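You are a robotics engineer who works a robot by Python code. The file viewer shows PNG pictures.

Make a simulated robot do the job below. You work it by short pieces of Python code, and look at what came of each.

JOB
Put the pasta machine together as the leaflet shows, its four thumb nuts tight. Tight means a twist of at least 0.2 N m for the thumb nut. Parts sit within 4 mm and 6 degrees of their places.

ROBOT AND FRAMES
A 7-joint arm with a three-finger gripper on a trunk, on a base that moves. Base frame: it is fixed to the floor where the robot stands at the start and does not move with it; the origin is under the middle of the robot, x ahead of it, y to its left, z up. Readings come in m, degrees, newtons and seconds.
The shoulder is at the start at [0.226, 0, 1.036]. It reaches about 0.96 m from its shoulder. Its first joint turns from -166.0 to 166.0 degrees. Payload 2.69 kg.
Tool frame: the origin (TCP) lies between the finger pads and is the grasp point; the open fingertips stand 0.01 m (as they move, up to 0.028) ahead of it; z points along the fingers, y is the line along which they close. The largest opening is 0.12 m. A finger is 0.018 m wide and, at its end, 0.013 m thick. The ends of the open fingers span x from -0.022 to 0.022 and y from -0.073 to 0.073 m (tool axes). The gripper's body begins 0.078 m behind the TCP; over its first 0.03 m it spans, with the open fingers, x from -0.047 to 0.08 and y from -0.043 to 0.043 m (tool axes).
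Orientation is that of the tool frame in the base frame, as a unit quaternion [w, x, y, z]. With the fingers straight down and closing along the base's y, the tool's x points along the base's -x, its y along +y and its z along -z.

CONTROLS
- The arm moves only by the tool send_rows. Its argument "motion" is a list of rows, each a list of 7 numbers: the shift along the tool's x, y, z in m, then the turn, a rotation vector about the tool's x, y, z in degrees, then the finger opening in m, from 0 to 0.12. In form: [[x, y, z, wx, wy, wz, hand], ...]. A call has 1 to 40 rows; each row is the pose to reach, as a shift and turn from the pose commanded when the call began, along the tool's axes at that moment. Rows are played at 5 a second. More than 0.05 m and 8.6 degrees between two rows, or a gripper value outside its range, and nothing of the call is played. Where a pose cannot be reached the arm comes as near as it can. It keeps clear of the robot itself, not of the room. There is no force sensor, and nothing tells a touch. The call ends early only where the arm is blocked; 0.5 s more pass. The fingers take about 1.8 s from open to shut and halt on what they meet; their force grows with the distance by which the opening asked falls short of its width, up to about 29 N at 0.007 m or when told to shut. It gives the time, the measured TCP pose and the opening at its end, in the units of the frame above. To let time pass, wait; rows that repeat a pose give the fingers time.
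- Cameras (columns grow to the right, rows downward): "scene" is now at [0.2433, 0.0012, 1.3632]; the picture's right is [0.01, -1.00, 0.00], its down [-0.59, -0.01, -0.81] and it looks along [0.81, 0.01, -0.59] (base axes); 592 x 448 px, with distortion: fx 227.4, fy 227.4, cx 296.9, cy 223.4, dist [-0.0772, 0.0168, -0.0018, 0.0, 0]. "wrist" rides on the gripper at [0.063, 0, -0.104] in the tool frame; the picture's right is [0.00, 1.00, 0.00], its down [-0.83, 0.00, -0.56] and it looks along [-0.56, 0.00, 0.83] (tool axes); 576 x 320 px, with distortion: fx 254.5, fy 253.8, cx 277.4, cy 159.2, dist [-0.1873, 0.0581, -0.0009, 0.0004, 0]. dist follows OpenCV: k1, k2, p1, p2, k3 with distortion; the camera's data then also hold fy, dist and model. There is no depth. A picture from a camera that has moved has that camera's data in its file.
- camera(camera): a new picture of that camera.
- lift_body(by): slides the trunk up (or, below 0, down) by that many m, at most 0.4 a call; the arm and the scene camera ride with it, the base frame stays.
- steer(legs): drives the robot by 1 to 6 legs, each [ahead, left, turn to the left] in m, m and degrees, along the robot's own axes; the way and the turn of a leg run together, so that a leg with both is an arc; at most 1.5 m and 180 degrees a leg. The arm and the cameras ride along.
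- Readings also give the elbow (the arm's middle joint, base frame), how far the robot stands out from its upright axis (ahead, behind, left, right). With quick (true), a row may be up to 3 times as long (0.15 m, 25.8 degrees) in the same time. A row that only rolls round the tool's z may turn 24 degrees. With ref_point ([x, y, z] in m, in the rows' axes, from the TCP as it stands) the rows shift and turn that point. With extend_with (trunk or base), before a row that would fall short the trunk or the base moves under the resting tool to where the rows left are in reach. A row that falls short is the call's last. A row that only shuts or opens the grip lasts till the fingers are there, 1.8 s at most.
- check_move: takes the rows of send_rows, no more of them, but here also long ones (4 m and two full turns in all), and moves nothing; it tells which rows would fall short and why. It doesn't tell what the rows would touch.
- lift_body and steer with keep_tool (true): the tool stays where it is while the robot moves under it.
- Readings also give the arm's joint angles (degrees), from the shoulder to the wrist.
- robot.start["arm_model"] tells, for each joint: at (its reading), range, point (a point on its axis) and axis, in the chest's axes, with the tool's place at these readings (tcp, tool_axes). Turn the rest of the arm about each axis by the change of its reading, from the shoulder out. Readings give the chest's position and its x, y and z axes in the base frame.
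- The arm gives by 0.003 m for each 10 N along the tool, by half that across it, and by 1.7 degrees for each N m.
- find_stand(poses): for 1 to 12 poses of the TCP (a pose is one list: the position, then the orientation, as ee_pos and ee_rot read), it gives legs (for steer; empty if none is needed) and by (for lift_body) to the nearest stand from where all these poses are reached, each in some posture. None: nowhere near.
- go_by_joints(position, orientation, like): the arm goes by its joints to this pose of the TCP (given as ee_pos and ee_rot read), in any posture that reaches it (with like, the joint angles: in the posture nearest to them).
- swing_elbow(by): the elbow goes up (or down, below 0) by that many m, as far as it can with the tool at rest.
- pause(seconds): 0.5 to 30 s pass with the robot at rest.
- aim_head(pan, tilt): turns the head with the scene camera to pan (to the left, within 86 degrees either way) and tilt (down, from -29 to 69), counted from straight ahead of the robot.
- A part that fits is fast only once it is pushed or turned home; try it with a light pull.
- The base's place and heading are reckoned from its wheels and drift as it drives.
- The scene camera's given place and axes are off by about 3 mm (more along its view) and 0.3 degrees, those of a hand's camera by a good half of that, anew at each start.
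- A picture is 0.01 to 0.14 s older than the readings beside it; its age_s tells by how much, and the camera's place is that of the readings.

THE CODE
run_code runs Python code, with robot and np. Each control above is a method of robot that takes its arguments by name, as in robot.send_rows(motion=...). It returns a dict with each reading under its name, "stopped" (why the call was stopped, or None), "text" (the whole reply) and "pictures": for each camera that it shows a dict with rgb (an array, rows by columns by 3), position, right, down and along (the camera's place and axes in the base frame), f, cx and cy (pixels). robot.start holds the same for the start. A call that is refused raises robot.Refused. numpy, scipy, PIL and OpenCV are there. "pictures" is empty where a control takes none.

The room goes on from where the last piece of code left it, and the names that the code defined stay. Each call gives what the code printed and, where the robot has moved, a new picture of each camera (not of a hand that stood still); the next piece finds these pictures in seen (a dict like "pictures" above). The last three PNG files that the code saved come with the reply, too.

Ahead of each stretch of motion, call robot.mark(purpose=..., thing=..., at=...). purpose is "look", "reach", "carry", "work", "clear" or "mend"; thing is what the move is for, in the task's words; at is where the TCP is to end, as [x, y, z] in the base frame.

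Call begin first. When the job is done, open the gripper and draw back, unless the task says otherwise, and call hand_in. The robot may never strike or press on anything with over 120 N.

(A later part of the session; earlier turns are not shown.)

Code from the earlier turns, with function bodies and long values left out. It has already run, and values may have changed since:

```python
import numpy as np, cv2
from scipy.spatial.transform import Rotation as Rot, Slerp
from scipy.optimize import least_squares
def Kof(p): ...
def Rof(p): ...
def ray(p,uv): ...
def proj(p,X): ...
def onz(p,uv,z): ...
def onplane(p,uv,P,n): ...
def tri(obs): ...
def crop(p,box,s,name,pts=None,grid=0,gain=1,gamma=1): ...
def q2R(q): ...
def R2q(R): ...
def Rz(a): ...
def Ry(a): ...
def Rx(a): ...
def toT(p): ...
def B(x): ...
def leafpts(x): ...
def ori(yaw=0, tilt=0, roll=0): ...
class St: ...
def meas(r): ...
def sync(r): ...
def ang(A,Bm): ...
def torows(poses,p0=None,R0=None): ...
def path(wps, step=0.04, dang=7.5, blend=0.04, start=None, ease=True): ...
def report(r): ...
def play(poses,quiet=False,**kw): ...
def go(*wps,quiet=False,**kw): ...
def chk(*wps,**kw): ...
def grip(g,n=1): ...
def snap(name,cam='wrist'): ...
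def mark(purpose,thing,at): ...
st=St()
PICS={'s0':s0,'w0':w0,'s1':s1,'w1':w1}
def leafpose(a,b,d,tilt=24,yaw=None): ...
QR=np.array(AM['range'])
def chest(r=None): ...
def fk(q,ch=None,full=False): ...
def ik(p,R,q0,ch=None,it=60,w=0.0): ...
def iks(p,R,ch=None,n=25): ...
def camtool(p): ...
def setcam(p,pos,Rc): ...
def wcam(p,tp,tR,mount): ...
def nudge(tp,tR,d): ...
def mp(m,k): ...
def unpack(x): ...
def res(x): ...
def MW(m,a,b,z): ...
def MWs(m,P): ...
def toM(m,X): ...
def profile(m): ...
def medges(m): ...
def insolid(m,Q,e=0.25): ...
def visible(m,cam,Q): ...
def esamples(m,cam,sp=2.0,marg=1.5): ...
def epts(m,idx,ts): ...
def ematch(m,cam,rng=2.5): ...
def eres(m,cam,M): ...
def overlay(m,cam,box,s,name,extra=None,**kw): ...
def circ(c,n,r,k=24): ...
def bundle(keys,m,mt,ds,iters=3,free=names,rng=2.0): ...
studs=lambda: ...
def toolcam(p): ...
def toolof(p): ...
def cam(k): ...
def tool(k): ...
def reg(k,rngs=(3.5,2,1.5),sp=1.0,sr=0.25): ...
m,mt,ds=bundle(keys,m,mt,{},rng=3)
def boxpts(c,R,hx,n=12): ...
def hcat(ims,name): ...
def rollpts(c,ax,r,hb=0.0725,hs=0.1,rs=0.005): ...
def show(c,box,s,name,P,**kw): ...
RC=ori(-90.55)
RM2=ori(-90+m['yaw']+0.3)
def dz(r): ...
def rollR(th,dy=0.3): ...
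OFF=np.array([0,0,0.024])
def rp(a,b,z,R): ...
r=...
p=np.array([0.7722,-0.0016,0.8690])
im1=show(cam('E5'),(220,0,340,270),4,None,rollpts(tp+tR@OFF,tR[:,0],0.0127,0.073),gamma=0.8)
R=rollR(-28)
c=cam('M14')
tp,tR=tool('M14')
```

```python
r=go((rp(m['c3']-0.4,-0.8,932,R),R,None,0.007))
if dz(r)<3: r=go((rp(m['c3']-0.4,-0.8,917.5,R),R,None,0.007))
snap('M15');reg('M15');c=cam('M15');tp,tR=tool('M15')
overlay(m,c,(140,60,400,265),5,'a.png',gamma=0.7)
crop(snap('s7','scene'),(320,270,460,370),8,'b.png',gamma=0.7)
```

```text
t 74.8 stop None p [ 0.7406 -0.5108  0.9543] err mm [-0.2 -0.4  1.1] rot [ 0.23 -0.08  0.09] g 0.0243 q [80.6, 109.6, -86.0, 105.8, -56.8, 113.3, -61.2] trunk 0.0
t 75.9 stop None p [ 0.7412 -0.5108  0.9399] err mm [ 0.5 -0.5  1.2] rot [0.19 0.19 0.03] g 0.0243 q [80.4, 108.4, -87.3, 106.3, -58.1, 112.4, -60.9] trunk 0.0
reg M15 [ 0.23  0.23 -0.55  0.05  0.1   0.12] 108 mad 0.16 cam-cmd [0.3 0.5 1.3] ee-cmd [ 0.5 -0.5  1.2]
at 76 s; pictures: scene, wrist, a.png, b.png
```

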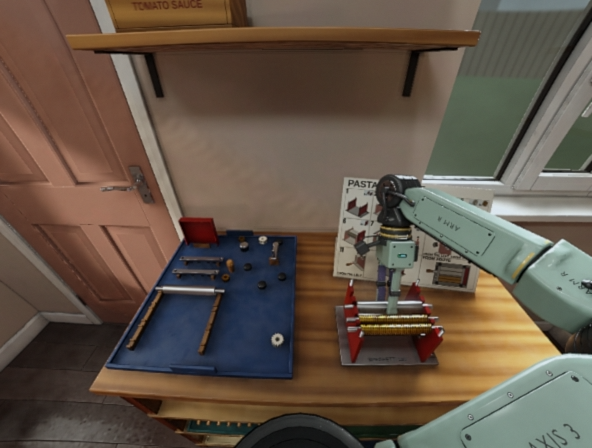

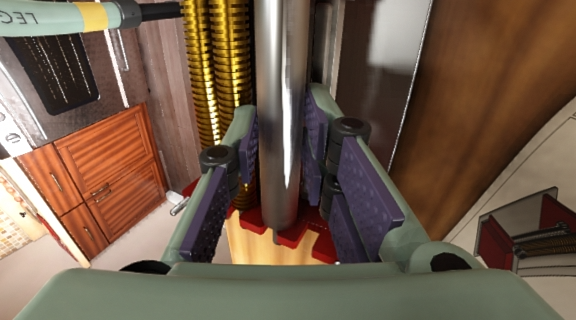

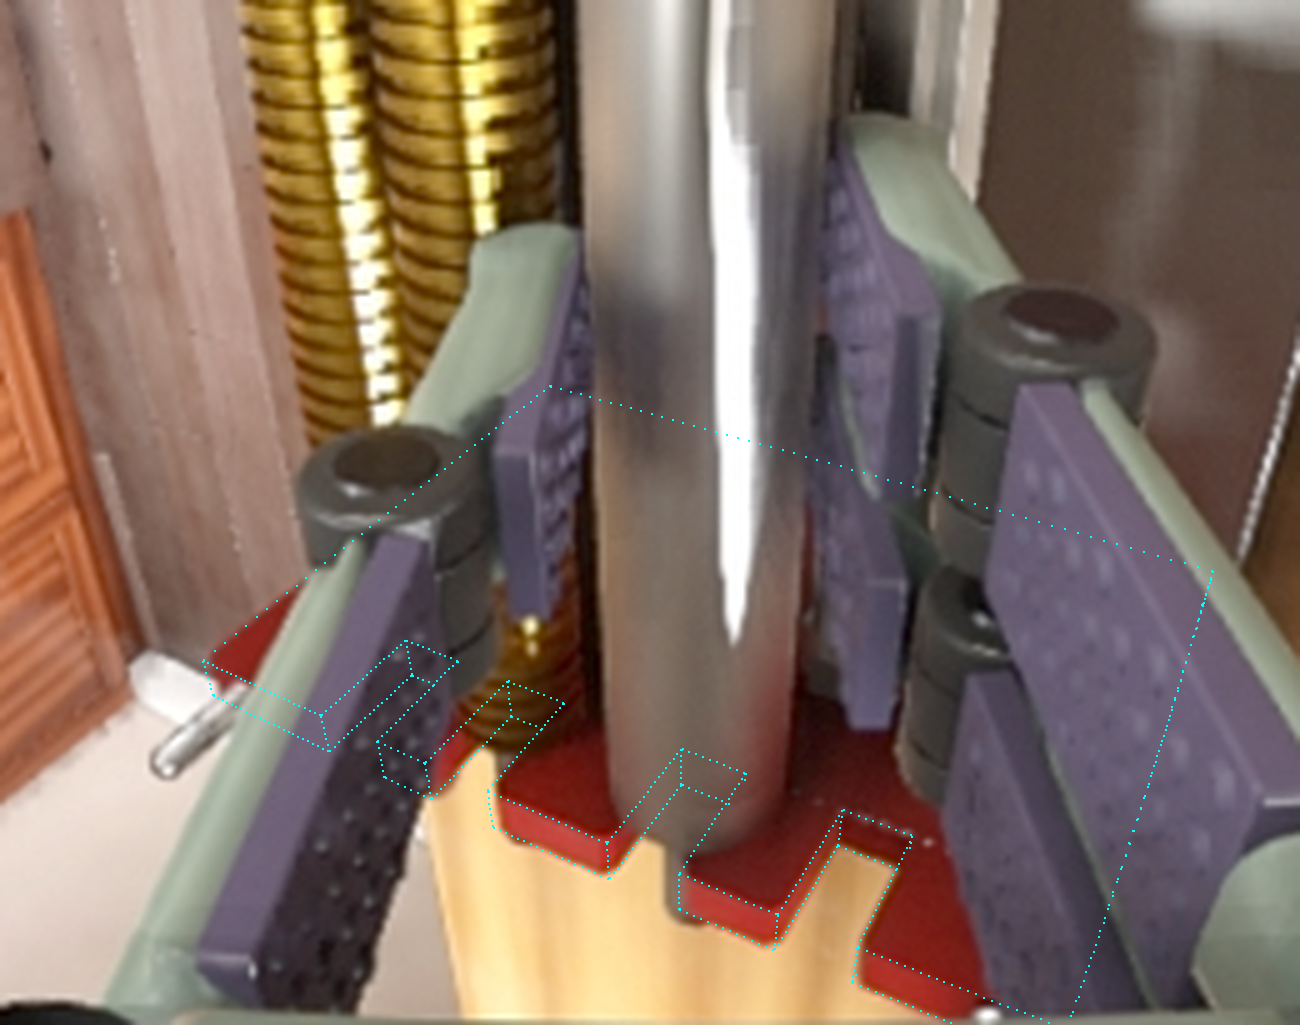

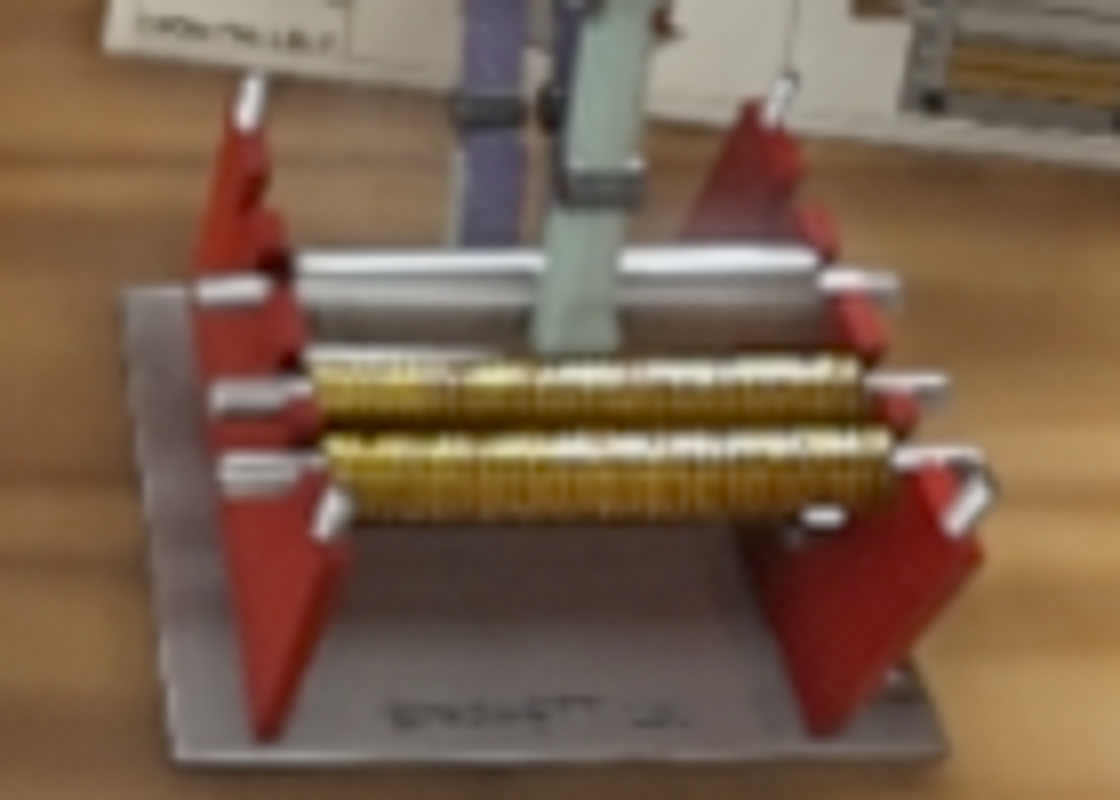

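```python
mark('clear','smooth roller',st.p+[0,0,0.06])
go((st.p,None,0.034),ease=False,quiet=True)
p=np.array([0.8238,-0.0021,0.8690])
mark('reach','smooth roller',p)
go((st.p-0.035*R[:,2],rollR(-26),None),((0.775,-0.38,1.0),rollR(-12),0.038),((0.815,-0.15,0.99),RC,None),(p+[0,0,0.07],RC,None),(p+[0,0,0.03],RC,None,0.03),blend=0.05)
snap('E6');show(cam('E6'),(180,0,480,270),4,'a.png',rollpts((0.8238,-0.0021,0.8452),RC[:,0],0.0127,0.073),gamma=0.8)
```

```text
t 80.6 stop None p [ 0.8232 -0.0014  0.9002] err mm [-0.6  0.7  1.2] rot [ 0.22 -0.13  0.21] g 0.037 q [14.1, 107.6, -89.9, 100.1, -72.7, 86.9, -3.8] trunk 0.0
at 81 s; pictures: scene, wrist, a.png
```

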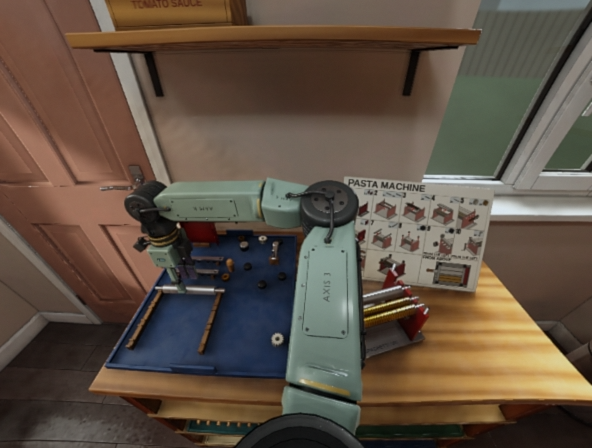

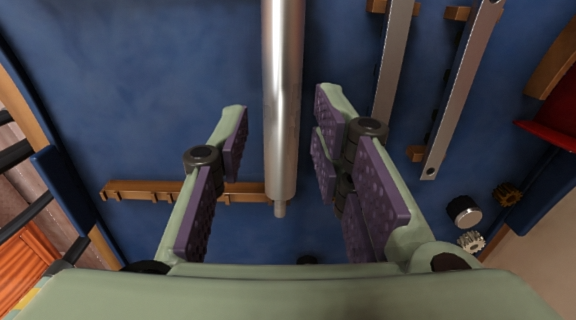

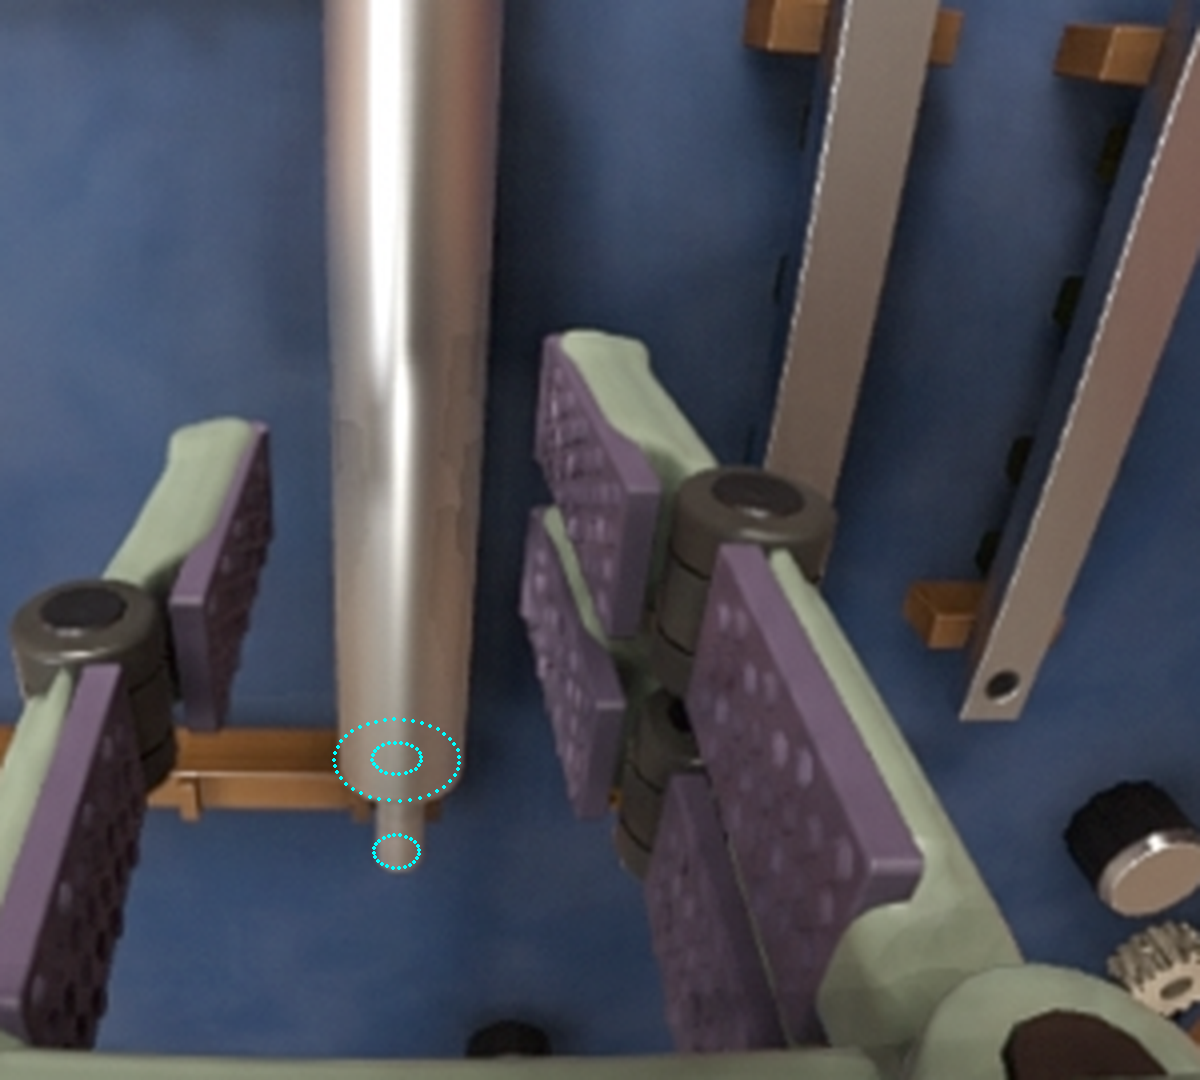

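```python
s8=snap('s8','scene');crop(s8,(330,250,470,375),9,'a.png',gamma=0.7,grid=10)
# replay the retreat path to see how low the fingertips passed the left plate
R0_=rollR(-28);P0=rp(m['c3']-0.4,-0.8,917.5,R0_)
ps=path([(P0-0.035*R0_[:,2],rollR(-26),None),((0.775,-0.38,1.0),rollR(-12),0.038),((0.815,-0.15,0.99),RC,None)],start=(P0,R0_,0.034),blend=0.05)
for p_,R_,g_ in ps[:7]: print(toM(m,p_+R_@[0.022,0.03,0.028]).round(1),toM(m,p_+R_@[0.009,-0.03,0.028]).round(1))
```

```text
[ 48.3  21.8 921.3] [ -5.3   8.5 948.2]
[ 60.   53.5 939.7] [  4.7  40.2 962.7]
[ 67.3  92.1 950. ] [ 10.4  78.8 968.9]
[ 74.6 130.9 959.4] [ 16.5 117.6 974.3]
[ 81.9 170.2 964.6] [ 23.1 156.9 976.1]
[ 89.  209.7 965.2] [ 29.8 196.3 974.6]
[ 96.3 249.1 964.4] [ 36.8 235.7 971.7]
at 81 s; pictures: a.png
```

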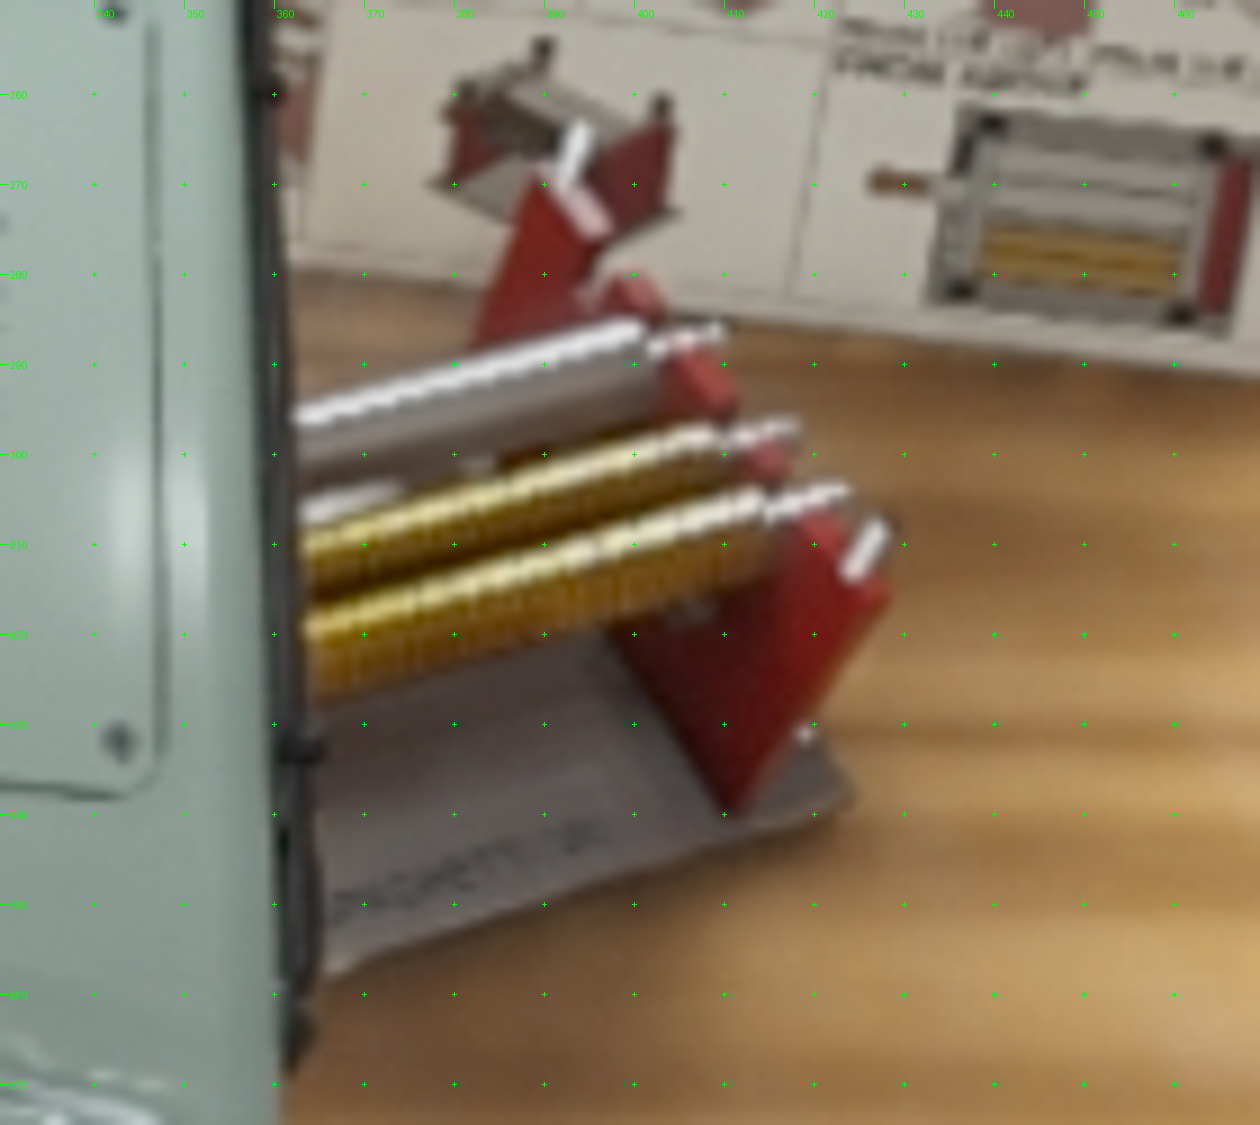

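```python
mOrig=dict(m)
src8=r'''
def scam(p,d=None):
    d=sd if d is None else d
    return setcam(p,SREF['position']+d[:3]*1e-3,Rof(SREF)@Rot.from_rotvec(np.radians(d[3:])).as_matrix().T)
def fitframe(cams,m,rngs=(4,2.5,1.5),free=('u0','v0','yaw')):
    m=dict(m)
    for g in rngs:
        MS=[ematch(m,c,g) for c in cams]
        def res(x):
            mm={**m,**dict(zip(free,x))};e=np.concatenate([eres(mm,c,M) for c,M in zip(cams,MS)])/(0.25*g)
            return np.sign(e)*np.sqrt(np.log1p(e*e))
        o=least_squares(res,[m[k] for k in free]);m.update(dict(zip(free,map(float,o.x))))
    print('frame',{k:round(m[k],2) for k in free},[(len(M[0]),round(float(np.median(np.abs(eres(m,c,M)))),2)) for c,M in zip(cams,MS)])
    return m
def handpts(p,R,g):
    # rough hull points of fingers and hand (tool frame)
    zt=0.028 if g<0.06 else 0.028-0.018*((g-0.04)/0.08)**2
    P=[]
    for s,xw in((1,0.022),(-1,0.009)):
        for x in np.linspace(-xw,xw,7 if s>0 else 3):
            for z,th in((zt,0.012),(zt-0.01,0.013),(zt-0.02,0.015),(zt-0.03,0.018),(zt-0.042,0.025),(zt-0.055,0.025)):
                for y in np.linspace(g/2,g/2+th,3): P.append((x,s*y,z))
    for x in np.linspace(-0.047,0.08,7):
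        for y in(-0.043,0,0.043):
            for z in(-0.078,-0.108): P.append((x,y,z))
    return p+np.array(P)@R.T
def clearance(poses,start=None,extra=None,top=None):
    # lowest clearance (mm) of the hand over the studs along a path
    cur=start or (st.p,st.R,st.g);allp=[cur]+list(poses);best=(1e9,None)
    for i in range(len(allp)-1):
        sl=Slerp([0,1],Rot.from_matrix([allp[i][1],allp[i+1][1]]))
        for t in np.linspace(0,1,6):
            p=allp[i][0]*(1-t)+allp[i+1][0]*t;R=sl(t).as_matrix();H=handpts(p,R,allp[i][2]*(1-t)+allp[i+1][2]*t)
            if extra is not None: H=np.vstack([H,p+np.array(extra)@R.T])
            Q=toM(m,H);a,b,z=np.abs(Q[:,0]),np.abs(Q[:,1]),Q[:,2]
            d1=np.hypot(np.maximum(np.hypot(a-m['s'],b-m['h']-4)-(3 if top is None else 12),0),np.maximum(z-(top or m['zst']),0))
            d2=np.linalg.norm(np.c_[np.maximum(a-m['hl'],0),np.maximum(np.abs(b-m['h']-4)-4,0),np.maximum(z-m['zt'],0)],axis=1)
            d=min(d1.min(),d2.min())
            if d<best[0]: best=(d,i)
    print('clearance to plates/studs %.1f mm at row %d'%best);return best[0]
'''
open('lib.py','a').write(src8);exec(src8)
sc=[PICS[k] for k in('s1','s2','s3','s4','s5','s6','s7','s8')]
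print(np.array([p['position'] for p in sc]).std(0)*1e3)
SREF=setcam(sc[0],np.mean([p['position'] for p in sc],0),Rot.from_matrix([Rof(p) for p in sc]).mean().as_matrix())
known=[((0.6950,-0.2583,0.8370),(277,338.5)),((0.6674,-0.1013,0.8455),(206.3,346.5)),((0.6693,0.0989,0.8455),(122.3,341.5)),((0.7194,-0.1024,0.8455),(213.5,325)),((0.7209,0.0983,0.8455),(134.3,321)),((0.8240,0.0975,0.8455),(154.7,287.3))]
sd=np.zeros(6)
for g in(4,2.5,1.5):
    M=ematch(m,scam(PICS['s2']),g)
    def res(d):
        c=scam(PICS['s2'],d);e=eres(m,c,M)/(0.25*g)
        return np.r_[d[:3]/4,d[3:]/0.4,np.sign(e)*np.sqrt(np.log1p(e*e))*0.5,(proj(c,[k[0] for k in known])-[k[1] for k in known]).ravel()/0.4]
    o=least_squares(res,sd);sd=o.x
print(sd,o.fun[-12:]*0.4)
c=scam(s8)
A=onz(c,(427,307.5),m['zst']*1e-3);Bq=onz(c,(394,263.3),m['zst']*1e-3);print(A,Bq,np.linalg.norm(A-Bq))
yaw=np.degrees(np.arctan2(*(Bq-A)[[1,0]]));C=(A+Bq)/2+Rz(yaw)@[0,0.0786,0]
m.update(u0=C[0]*1e3,v0=C[1]*1e3,yaw=yaw);print(C,yaw)
m=fitframe([c],m,rngs=(2.5,1.5))
overlay(m,c,(300,250,470,375),7,'a.png',studs(),gamma=0.7)
```

```text
[0.3363 0.1944 0.7541]
[-1.7604  5.9402 -1.0078 -0.326   0.2225 -0.3859] [-0.1426  0.0856 -0.2287  0.125   0.1836 -0.1983 -0.4332  0.2586  0.379   0.0702  0.0423  0.4444]
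[ 0.703  -0.5754  0.9511] [ 0.8299 -0.5461  0.9511] 0.13024203821593094
[ 0.7487 -0.4841  0.9511] 13.003104928771897
frame {'u0': 743.15, 'v0': -484.84, 'yaw': 15.03} [(95, 0.18)]
at 81 s; pictures: a.png
```

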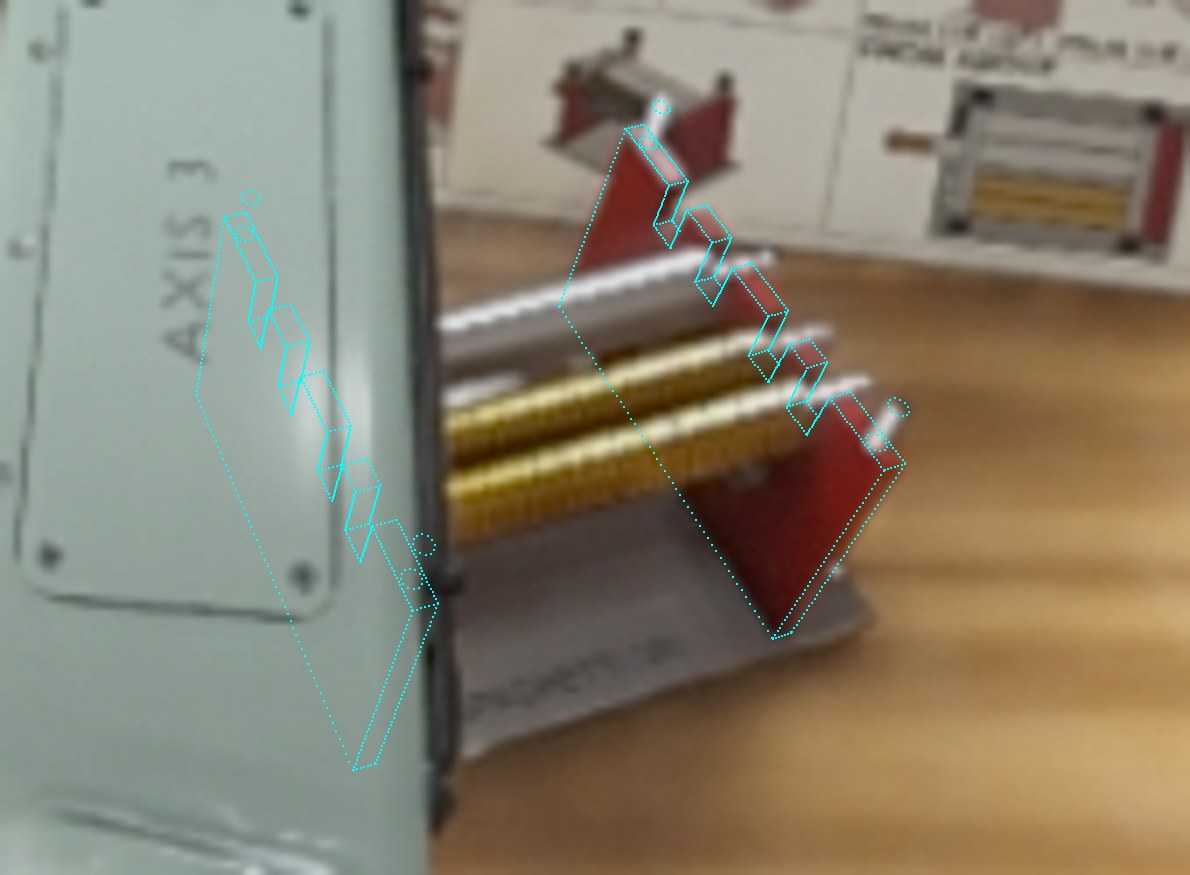

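```python
def sideR(side,yaw,xdir):
    # side 'R': fingers point to +b. xdir: angle of tool x (camera side) from +a toward up
    z=np.array([0,1. if side=='R' else -1.,0]);x=np.array([np.cos(np.radians(xdir)),0,np.sin(np.radians(xdir))])
    return Rz(yaw)@np.c_[x,np.cross(z,x),z]
ch0=chest()
print(ch0[0],st.r['joint angles'])
def feas(p,R,ch,q0s=((100,100,-70,110,-70,95,0),(120,100,-70,90,-100,100,-90),(120,100,-70,90,-100,100,90))):
    out=[]
    for q0 in q0s:
        q,e,pts=ik(p,R,q0,ch,w=0.15,it=70)
        if e<1e-3: out.append((np.minimum(q-QR[:,0],QR[:,1]-q).min(),q,pts))
    return max(out,key=lambda a:a[0]) if out else None
for yaw,(u0,v0) in[(-1,(718,-509)),(-12,(700,-522))]:
  mm={**m,'u0':u0,'v0':v0,'yaw':yaw}
  for dv in(0,-0.1,-0.2):
    for xd in(180,0):
        s=''
        for a,b in((-40,-115),(38,-115),(38,-165)):
            f=feas(MW(mm,a,b,917),sideR('R',yaw,xd),(ch0[0]+[0,dv,0],ch0[1]))
            s+=' | '+('none' if f is None else '%s el%s'%(f[1].round().astype(int),f[2][3].round(2)))
        print(yaw,dv,xd,s)
```

```text
[ 0.3225 -0.311   1.0349] [14.1, 107.6, -89.9, 100.1, -72.7, 86.9, -3.8]
-1 0 180  | [  99   96 -117   75    2  115  153] el[ 0.4  -0.67  1.06] | none | none
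-1 0 0  | none | none | none
-1 -0.1 180  | [ 105  100 -117   98    2   99  152] el[ 0.36 -0.76  1.08] | [  94   98 -116   88    6   98  154] el[ 0.43 -0.77  1.07] | [  92   96 -116   77    5  106  155] el[ 0.44 -0.77  1.05]
-1 -0.1 0  | [ 111   82 -100   98  -11  100   -9] el[ 0.33 -0.76  0.98] | [ 99  79 -96  88 -12  99  -6] el[ 0.4  -0.76  0.96] | [ 96  81 -97  77 -10 107  -9] el[ 0.42 -0.77  0.98]
-1 -0.2 180  | [ 106  101 -117  115    3   83  151] el[ 0.35 -0.86  1.09] | [  94  100 -116  105    7   82  152] el[ 0.43 -0.87  1.08] | [  95   99 -116   97    6   90  153] el[ 0.43 -0.87  1.08]
-1 -0.2 0  | [ 114   77 -100  115  -16   86   -3] el[ 0.31 -0.84  0.95] | [102  74 -95 105 -17  84  -1] el[ 0.39 -0.86  0.93] | [101  76 -95  97 -14  92  -3] el[ 0.39 -0.86  0.95]
-12 0 180  | [ 111   97 -117   84    3  107  153] el[ 0.33 -0.66  1.07] | [ 100   95 -116   72    6  107  156] el[ 0.39 -0.67  1.05] | none
-12 0 0  | [ 116   83 -100   84   -9  108  -11] el[ 0.3  -0.65  0.99] | [104  81 -96  72 -10 108  -9] el[ 0.37 -0.66  0.97] | none
-12 -0.1 180  | [ 117  101 -117  106    3   92  151] el[ 0.29 -0.74  1.09] | [ 106   99 -116   96    6   91  153] el[ 0.36 -0.76  1.08] | [ 105   97 -116   86    6   99  154] el[ 0.36 -0.77  1.07]
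-12 -0.1 0  | [ 124   79 -100  106  -13   94   -6] el[ 0.25 -0.72  0.96] | [112  76 -94  96 -15  93  -3] el[ 0.33 -0.75  0.94] | [110  79 -95  86 -12 100  -6] el[ 0.34 -0.75  0.96]
-12 -0.2 180  | [ 120  103 -117  124    3   77  150] el[ 0.28 -0.84  1.1 ] | [ 108  101 -116  114    8   76  151] el[ 0.35 -0.86  1.09] | [ 109  100 -116  107    6   84  152] el[ 0.34 -0.86  1.08]
-12 -0.2 0  | [ 129   76 -102  124  -18   81   -2] el[ 0.23 -0.8   0.94] | [116  71 -96 114 -20  79   2] el[ 0.3  -0.83  0.92] | [116  74 -96 107 -17  86   0] el[ 0.3  -0.84  0.93]
at 81 s; pictures: none, as the robot has not moved
```

```python
for th in(-33,-28):
    R=rollR(th);q,e,pts=ik(rp(m['c4'],0,947,R),R,[80,110,-85,105,-55,114,-61],w=0.1);print(th,q.round(),e,pts[5])
p=np.array([0.8245,-0.0028,0.8690])
mark('reach','smooth roller',p)
go((p,RC,0.038,0.015),quiet=True)
grip(0.0);snap('E7');tp,tR=tool('E7')
show(cam('E7'),(220,0,340,270),4,'a.png',rollpts(tp+tR@OFF,tR[:,0],0.0127,0.073),gamma=0.8)
R=rollR(-28)
mark('carry','smooth roller',rp(m['c4'],-0.8,921,R))
ps=path([(st.p+[0,0,0.075],None,None),((0.80,-0.2,1.01),Rz(7)@Ry(8)@ori(-90),None),(rp(m['c4'],95,992,rollR(-18)),rollR(-18),None)],blend=0.05)
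ROL=[(x,0,0.024+0.013) for x in np.linspace(-0.1,0.1,21)]
if clearance(ps,extra=ROL)>10: play(ps)
snap('N0');s9=snap('s9','scene')
m=fitframe([cam('N0'),scam(s9)],m)
overlay(m,cam('N0'),(120,0,420,265),4.5,'b.png',gamma=0.7)
overlay(m,scam(s9),(310,250,450,375),8,'c.png',gamma=0.6)
```

```text
-33 [ 65. 117. -95.  98. -55. 114. -75.] 1.5109285100512117e-16 [ 0.9161 -0.4376  1.1646]
-28 [ 69. 116. -90. 101. -57. 112. -73.] 2.1546820110458075e-16 [ 0.8973 -0.4427  1.1761]
t 82.6 stop None p [ 0.8244 -0.0036  0.8699] err mm [-0.1 -0.8  0.9] rot [ 0.22 -0.13  0.05] g 0.0241 q [14.1, 105.5, -92.4, 101.3, -75.3, 84.5, -3.2] trunk 0.0
clearance to plates/studs 26.1 mm at row 10
t 85.7 stop None p [ 0.765  -0.3823  1.0156] err mm [ 2.5 -1.1  0.8] rot [ 0.1   0.09 -0.21] g 0.0241 q [69.1, 112.2, -72.7, 111.7, -52.4, 111.5, -54.9] trunk 0.0
frame {'u0': 742.38, 'v0': -484.59, 'yaw': 14.59} [(242, 0.33), (331, 0.27)]
at 86 s; pictures: scene, wrist, a.png, b.png, c.png
```

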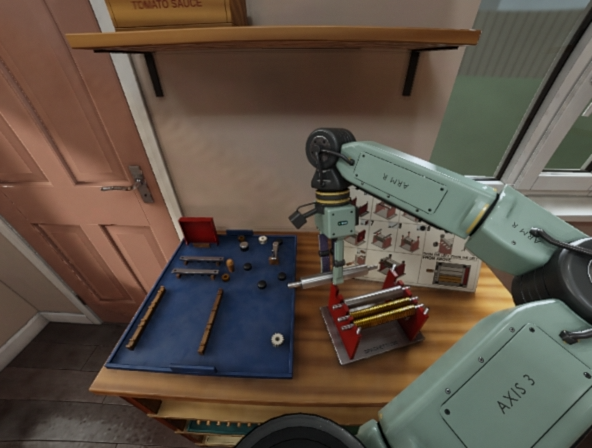

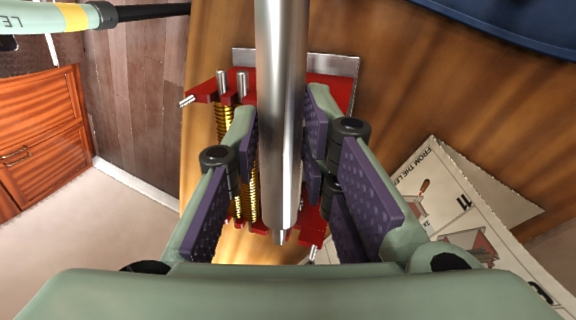

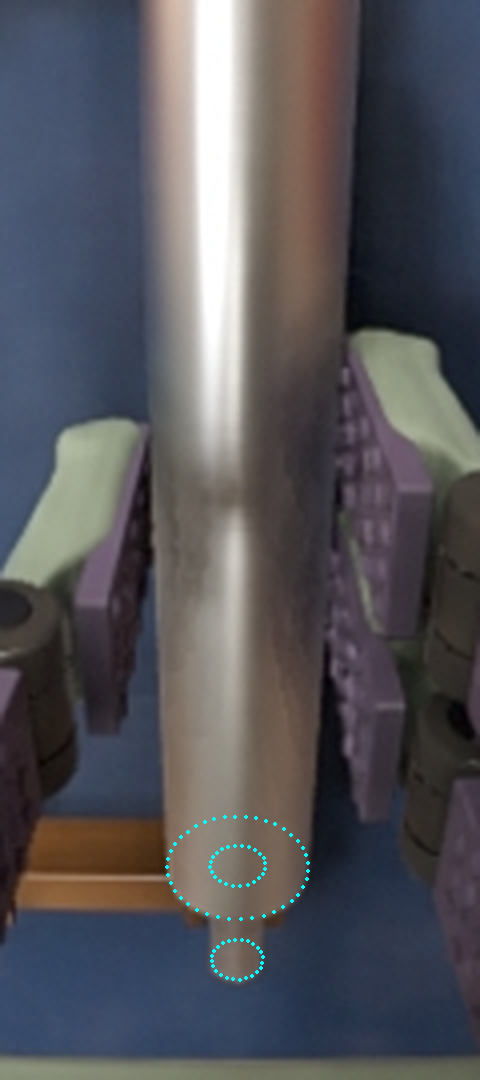

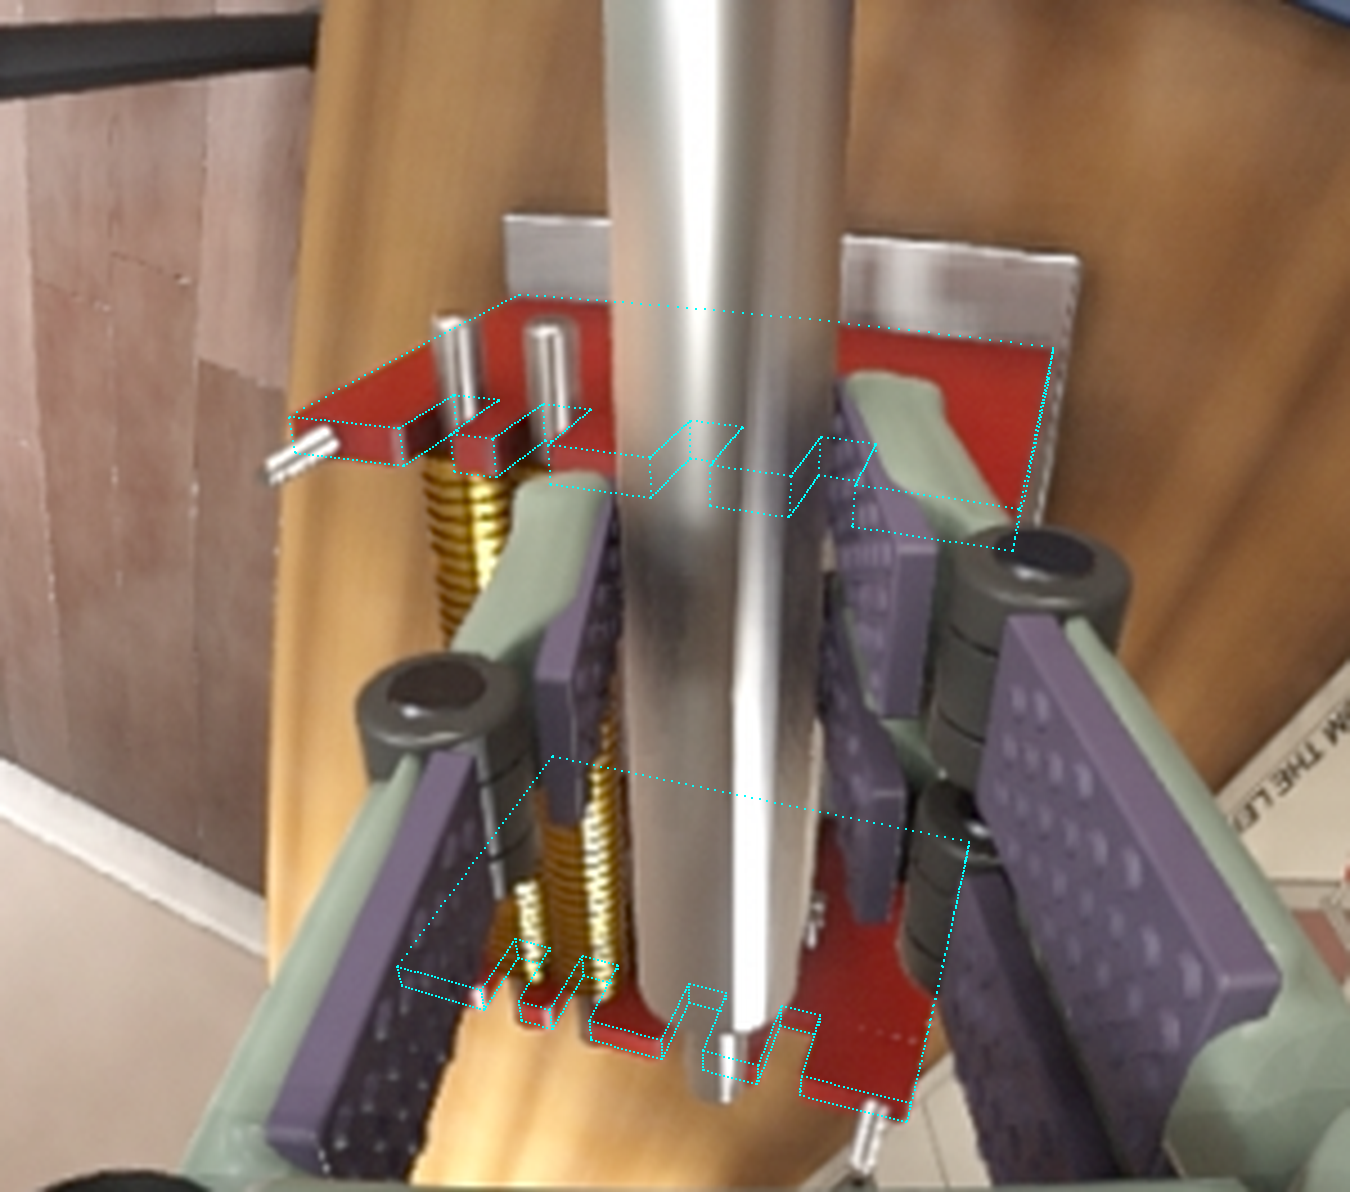

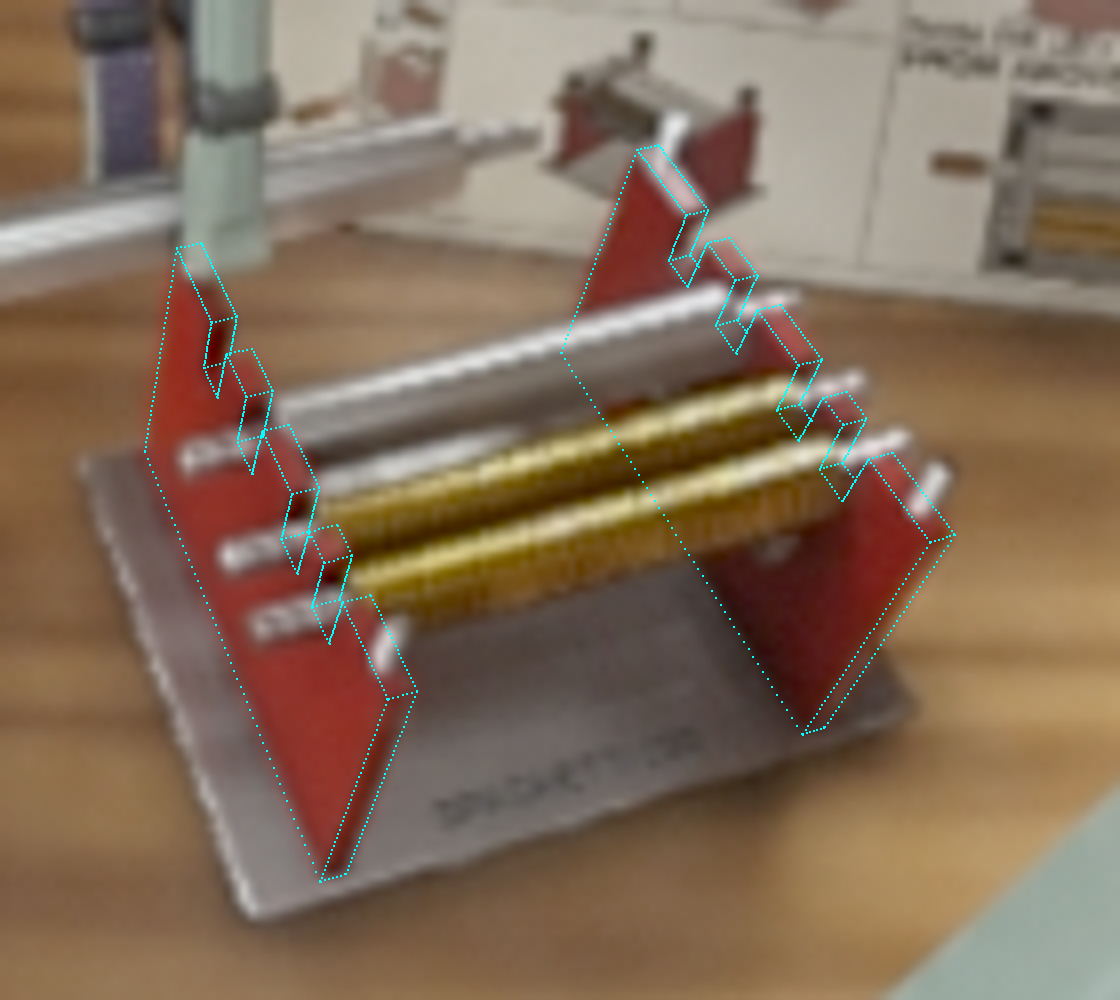

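```python
mA=fitframe([cam('N0')],m,rngs=(2,1.5));mB=fitframe([scam(s9)],m,rngs=(2,1.5))
m=mA
R=rollR(-28)
ps=path([(rp(m['c4'],-0.8,980,R),R,None),(rp(m['c4'],-0.8,948,R),R,None,0.02)],blend=0.03)
c=robot.check_move(motion=torows(ps));print(c['text'])
if 'short' not in c['text']:
    clearance(ps);play(ps)
    snap('N1');reg('N1');c=cam('N1');tp,tR=tool('N1')
    overlay(m,c,(140,100,400,265),5.5,'b.png',rollpts(tp+tR@OFF,tR[:,0],0.0127,0.073),gamma=0.7)
```

```text
frame {'u0': 742.23, 'v0': -484.99, 'yaw': 14.48} [(247, 0.3)]
frame {'u0': 742.77, 'v0': -484.19, 'yaw': 14.83} [(330, 0.23)]
every row is in reach
clearance to plates/studs 30.3 mm at row 1
t 87.2 stop None p [ 0.7905 -0.4749  0.9702] err mm [ 0.3 -1.5  1. ] rot [ 0.24  0.11 -0.15] g 0.0241 q [69.2, 114.8, -89.3, 100.5, -57.1, 113.1, -72.4] trunk 0.0
reg N1 [-0.93  0.29 -0.13  0.03  0.05 -0.11] 42 mad 0.16 cam-cmd [0.4 0.3 0.1] ee-cmd [ 0.3 -1.5  1. ]
at 87 s; pictures: scene, wrist, b.png
```

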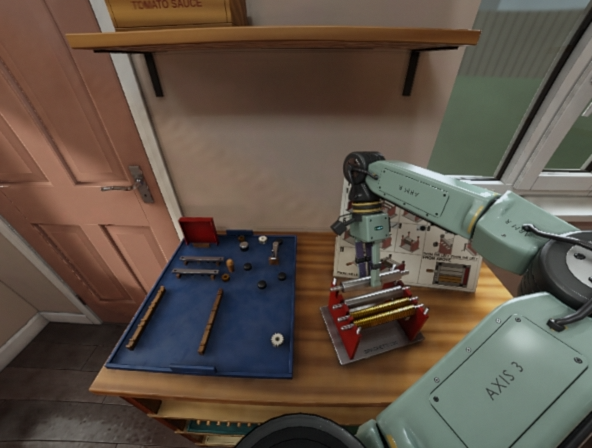

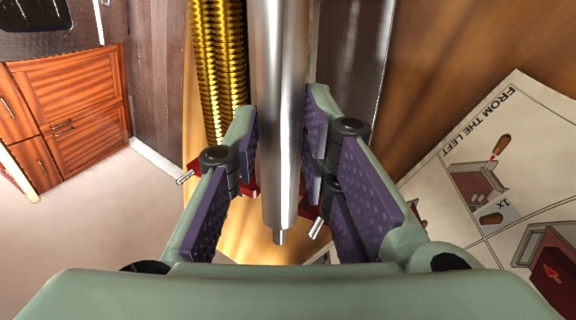

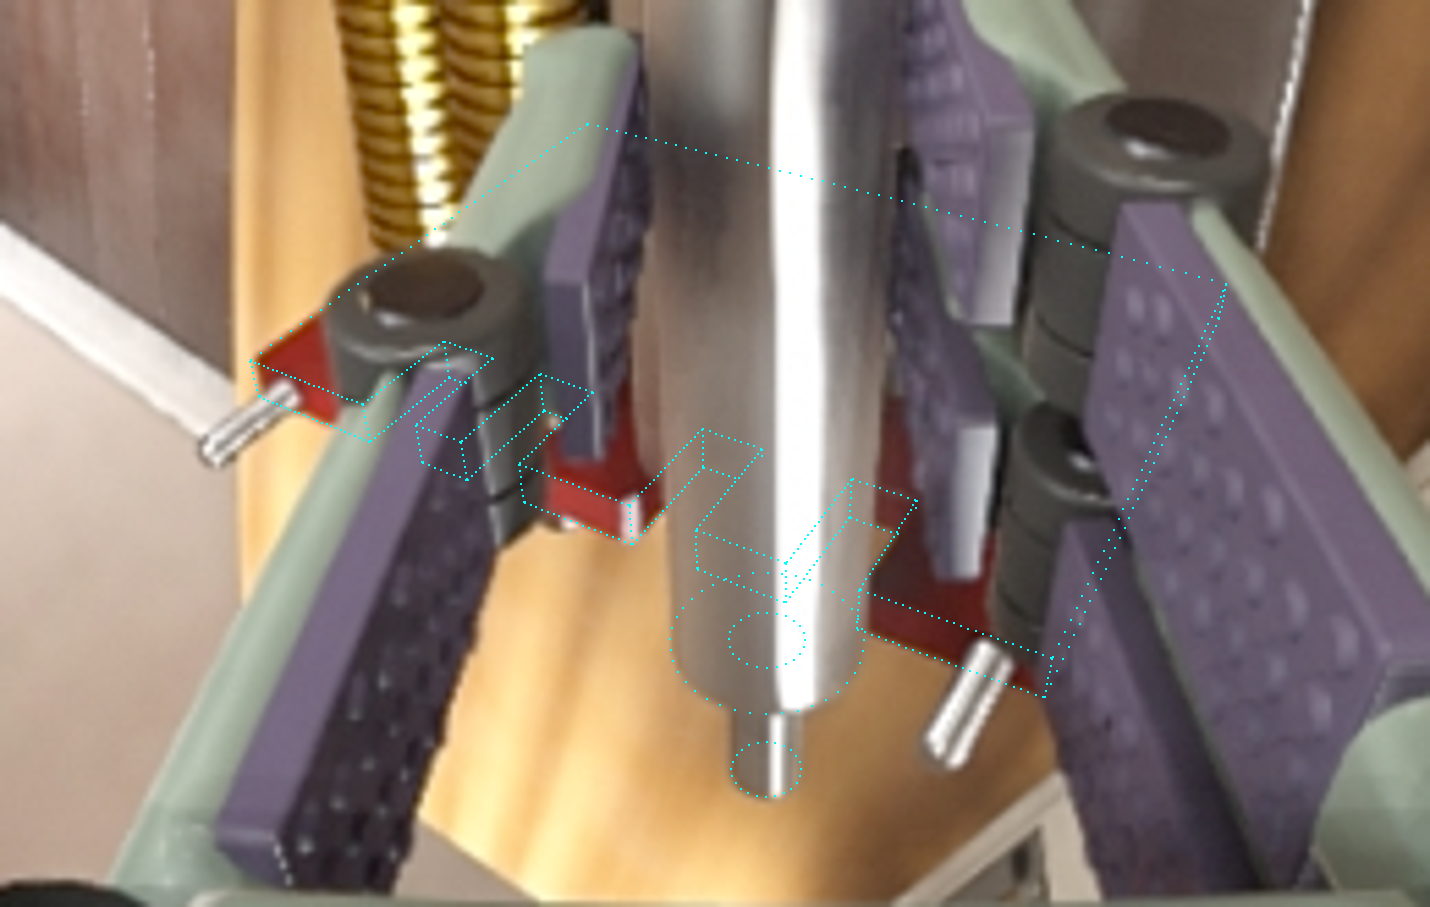

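```python
m.update(u0=742.7,v0=-484.6,yaw=14.8)
R=rollR(-28);R2=rollR(-31)
ps1=path([(rp(m['c4']-0.2,-0.8,932,R),R,None,0.007)])
c=robot.check_move(motion=torows(ps1+[(rp(m['c4']-0.2,-0.8,922,R2),R2,0)]));print(c['text'])
if 'short' in c['text']: R2=R
r=play(ps1)
if dz(r)<3: r=go((rp(m['c4']-0.2,-0.8,922,R2),R2,None,0.006))
snap('N2');reg('N2');c=cam('N2')
overlay(m,c,(140,60,400,265),5,'a.png',gamma=0.7)
crop(snap('s7','scene'),(310,250,450,370),8,'b.png',gamma=0.7)
```

```text
every row is in reach
t 88.3 stop None p [ 0.7898 -0.4747  0.9535] err mm [-0.6 -2.   0.3] rot [ 0.15 -0.   -0.08] g 0.0241 q [69.0, 113.4, -90.4, 101.6, -58.6, 111.8, -72.2] trunk 0.0
t 89.1 stop None p [ 0.7915 -0.4746  0.9456] err mm [ 0.  -2.1  3. ] rot [ 0.08 -0.18 -0.25] g 0.0241 q [66.8, 112.7, -92.7, 100.1, -58.7, 113.2, -71.8] trunk 0.0
reg N2 [-0.36 -0.37  0.31 -0.02 -0.02 -0.05] 62 mad 0.14 cam-cmd [-0.9  0.3  1.3] ee-cmd [ 0.  -2.1  3. ]
at 89 s; pictures: scene, wrist, a.png, b.png
```

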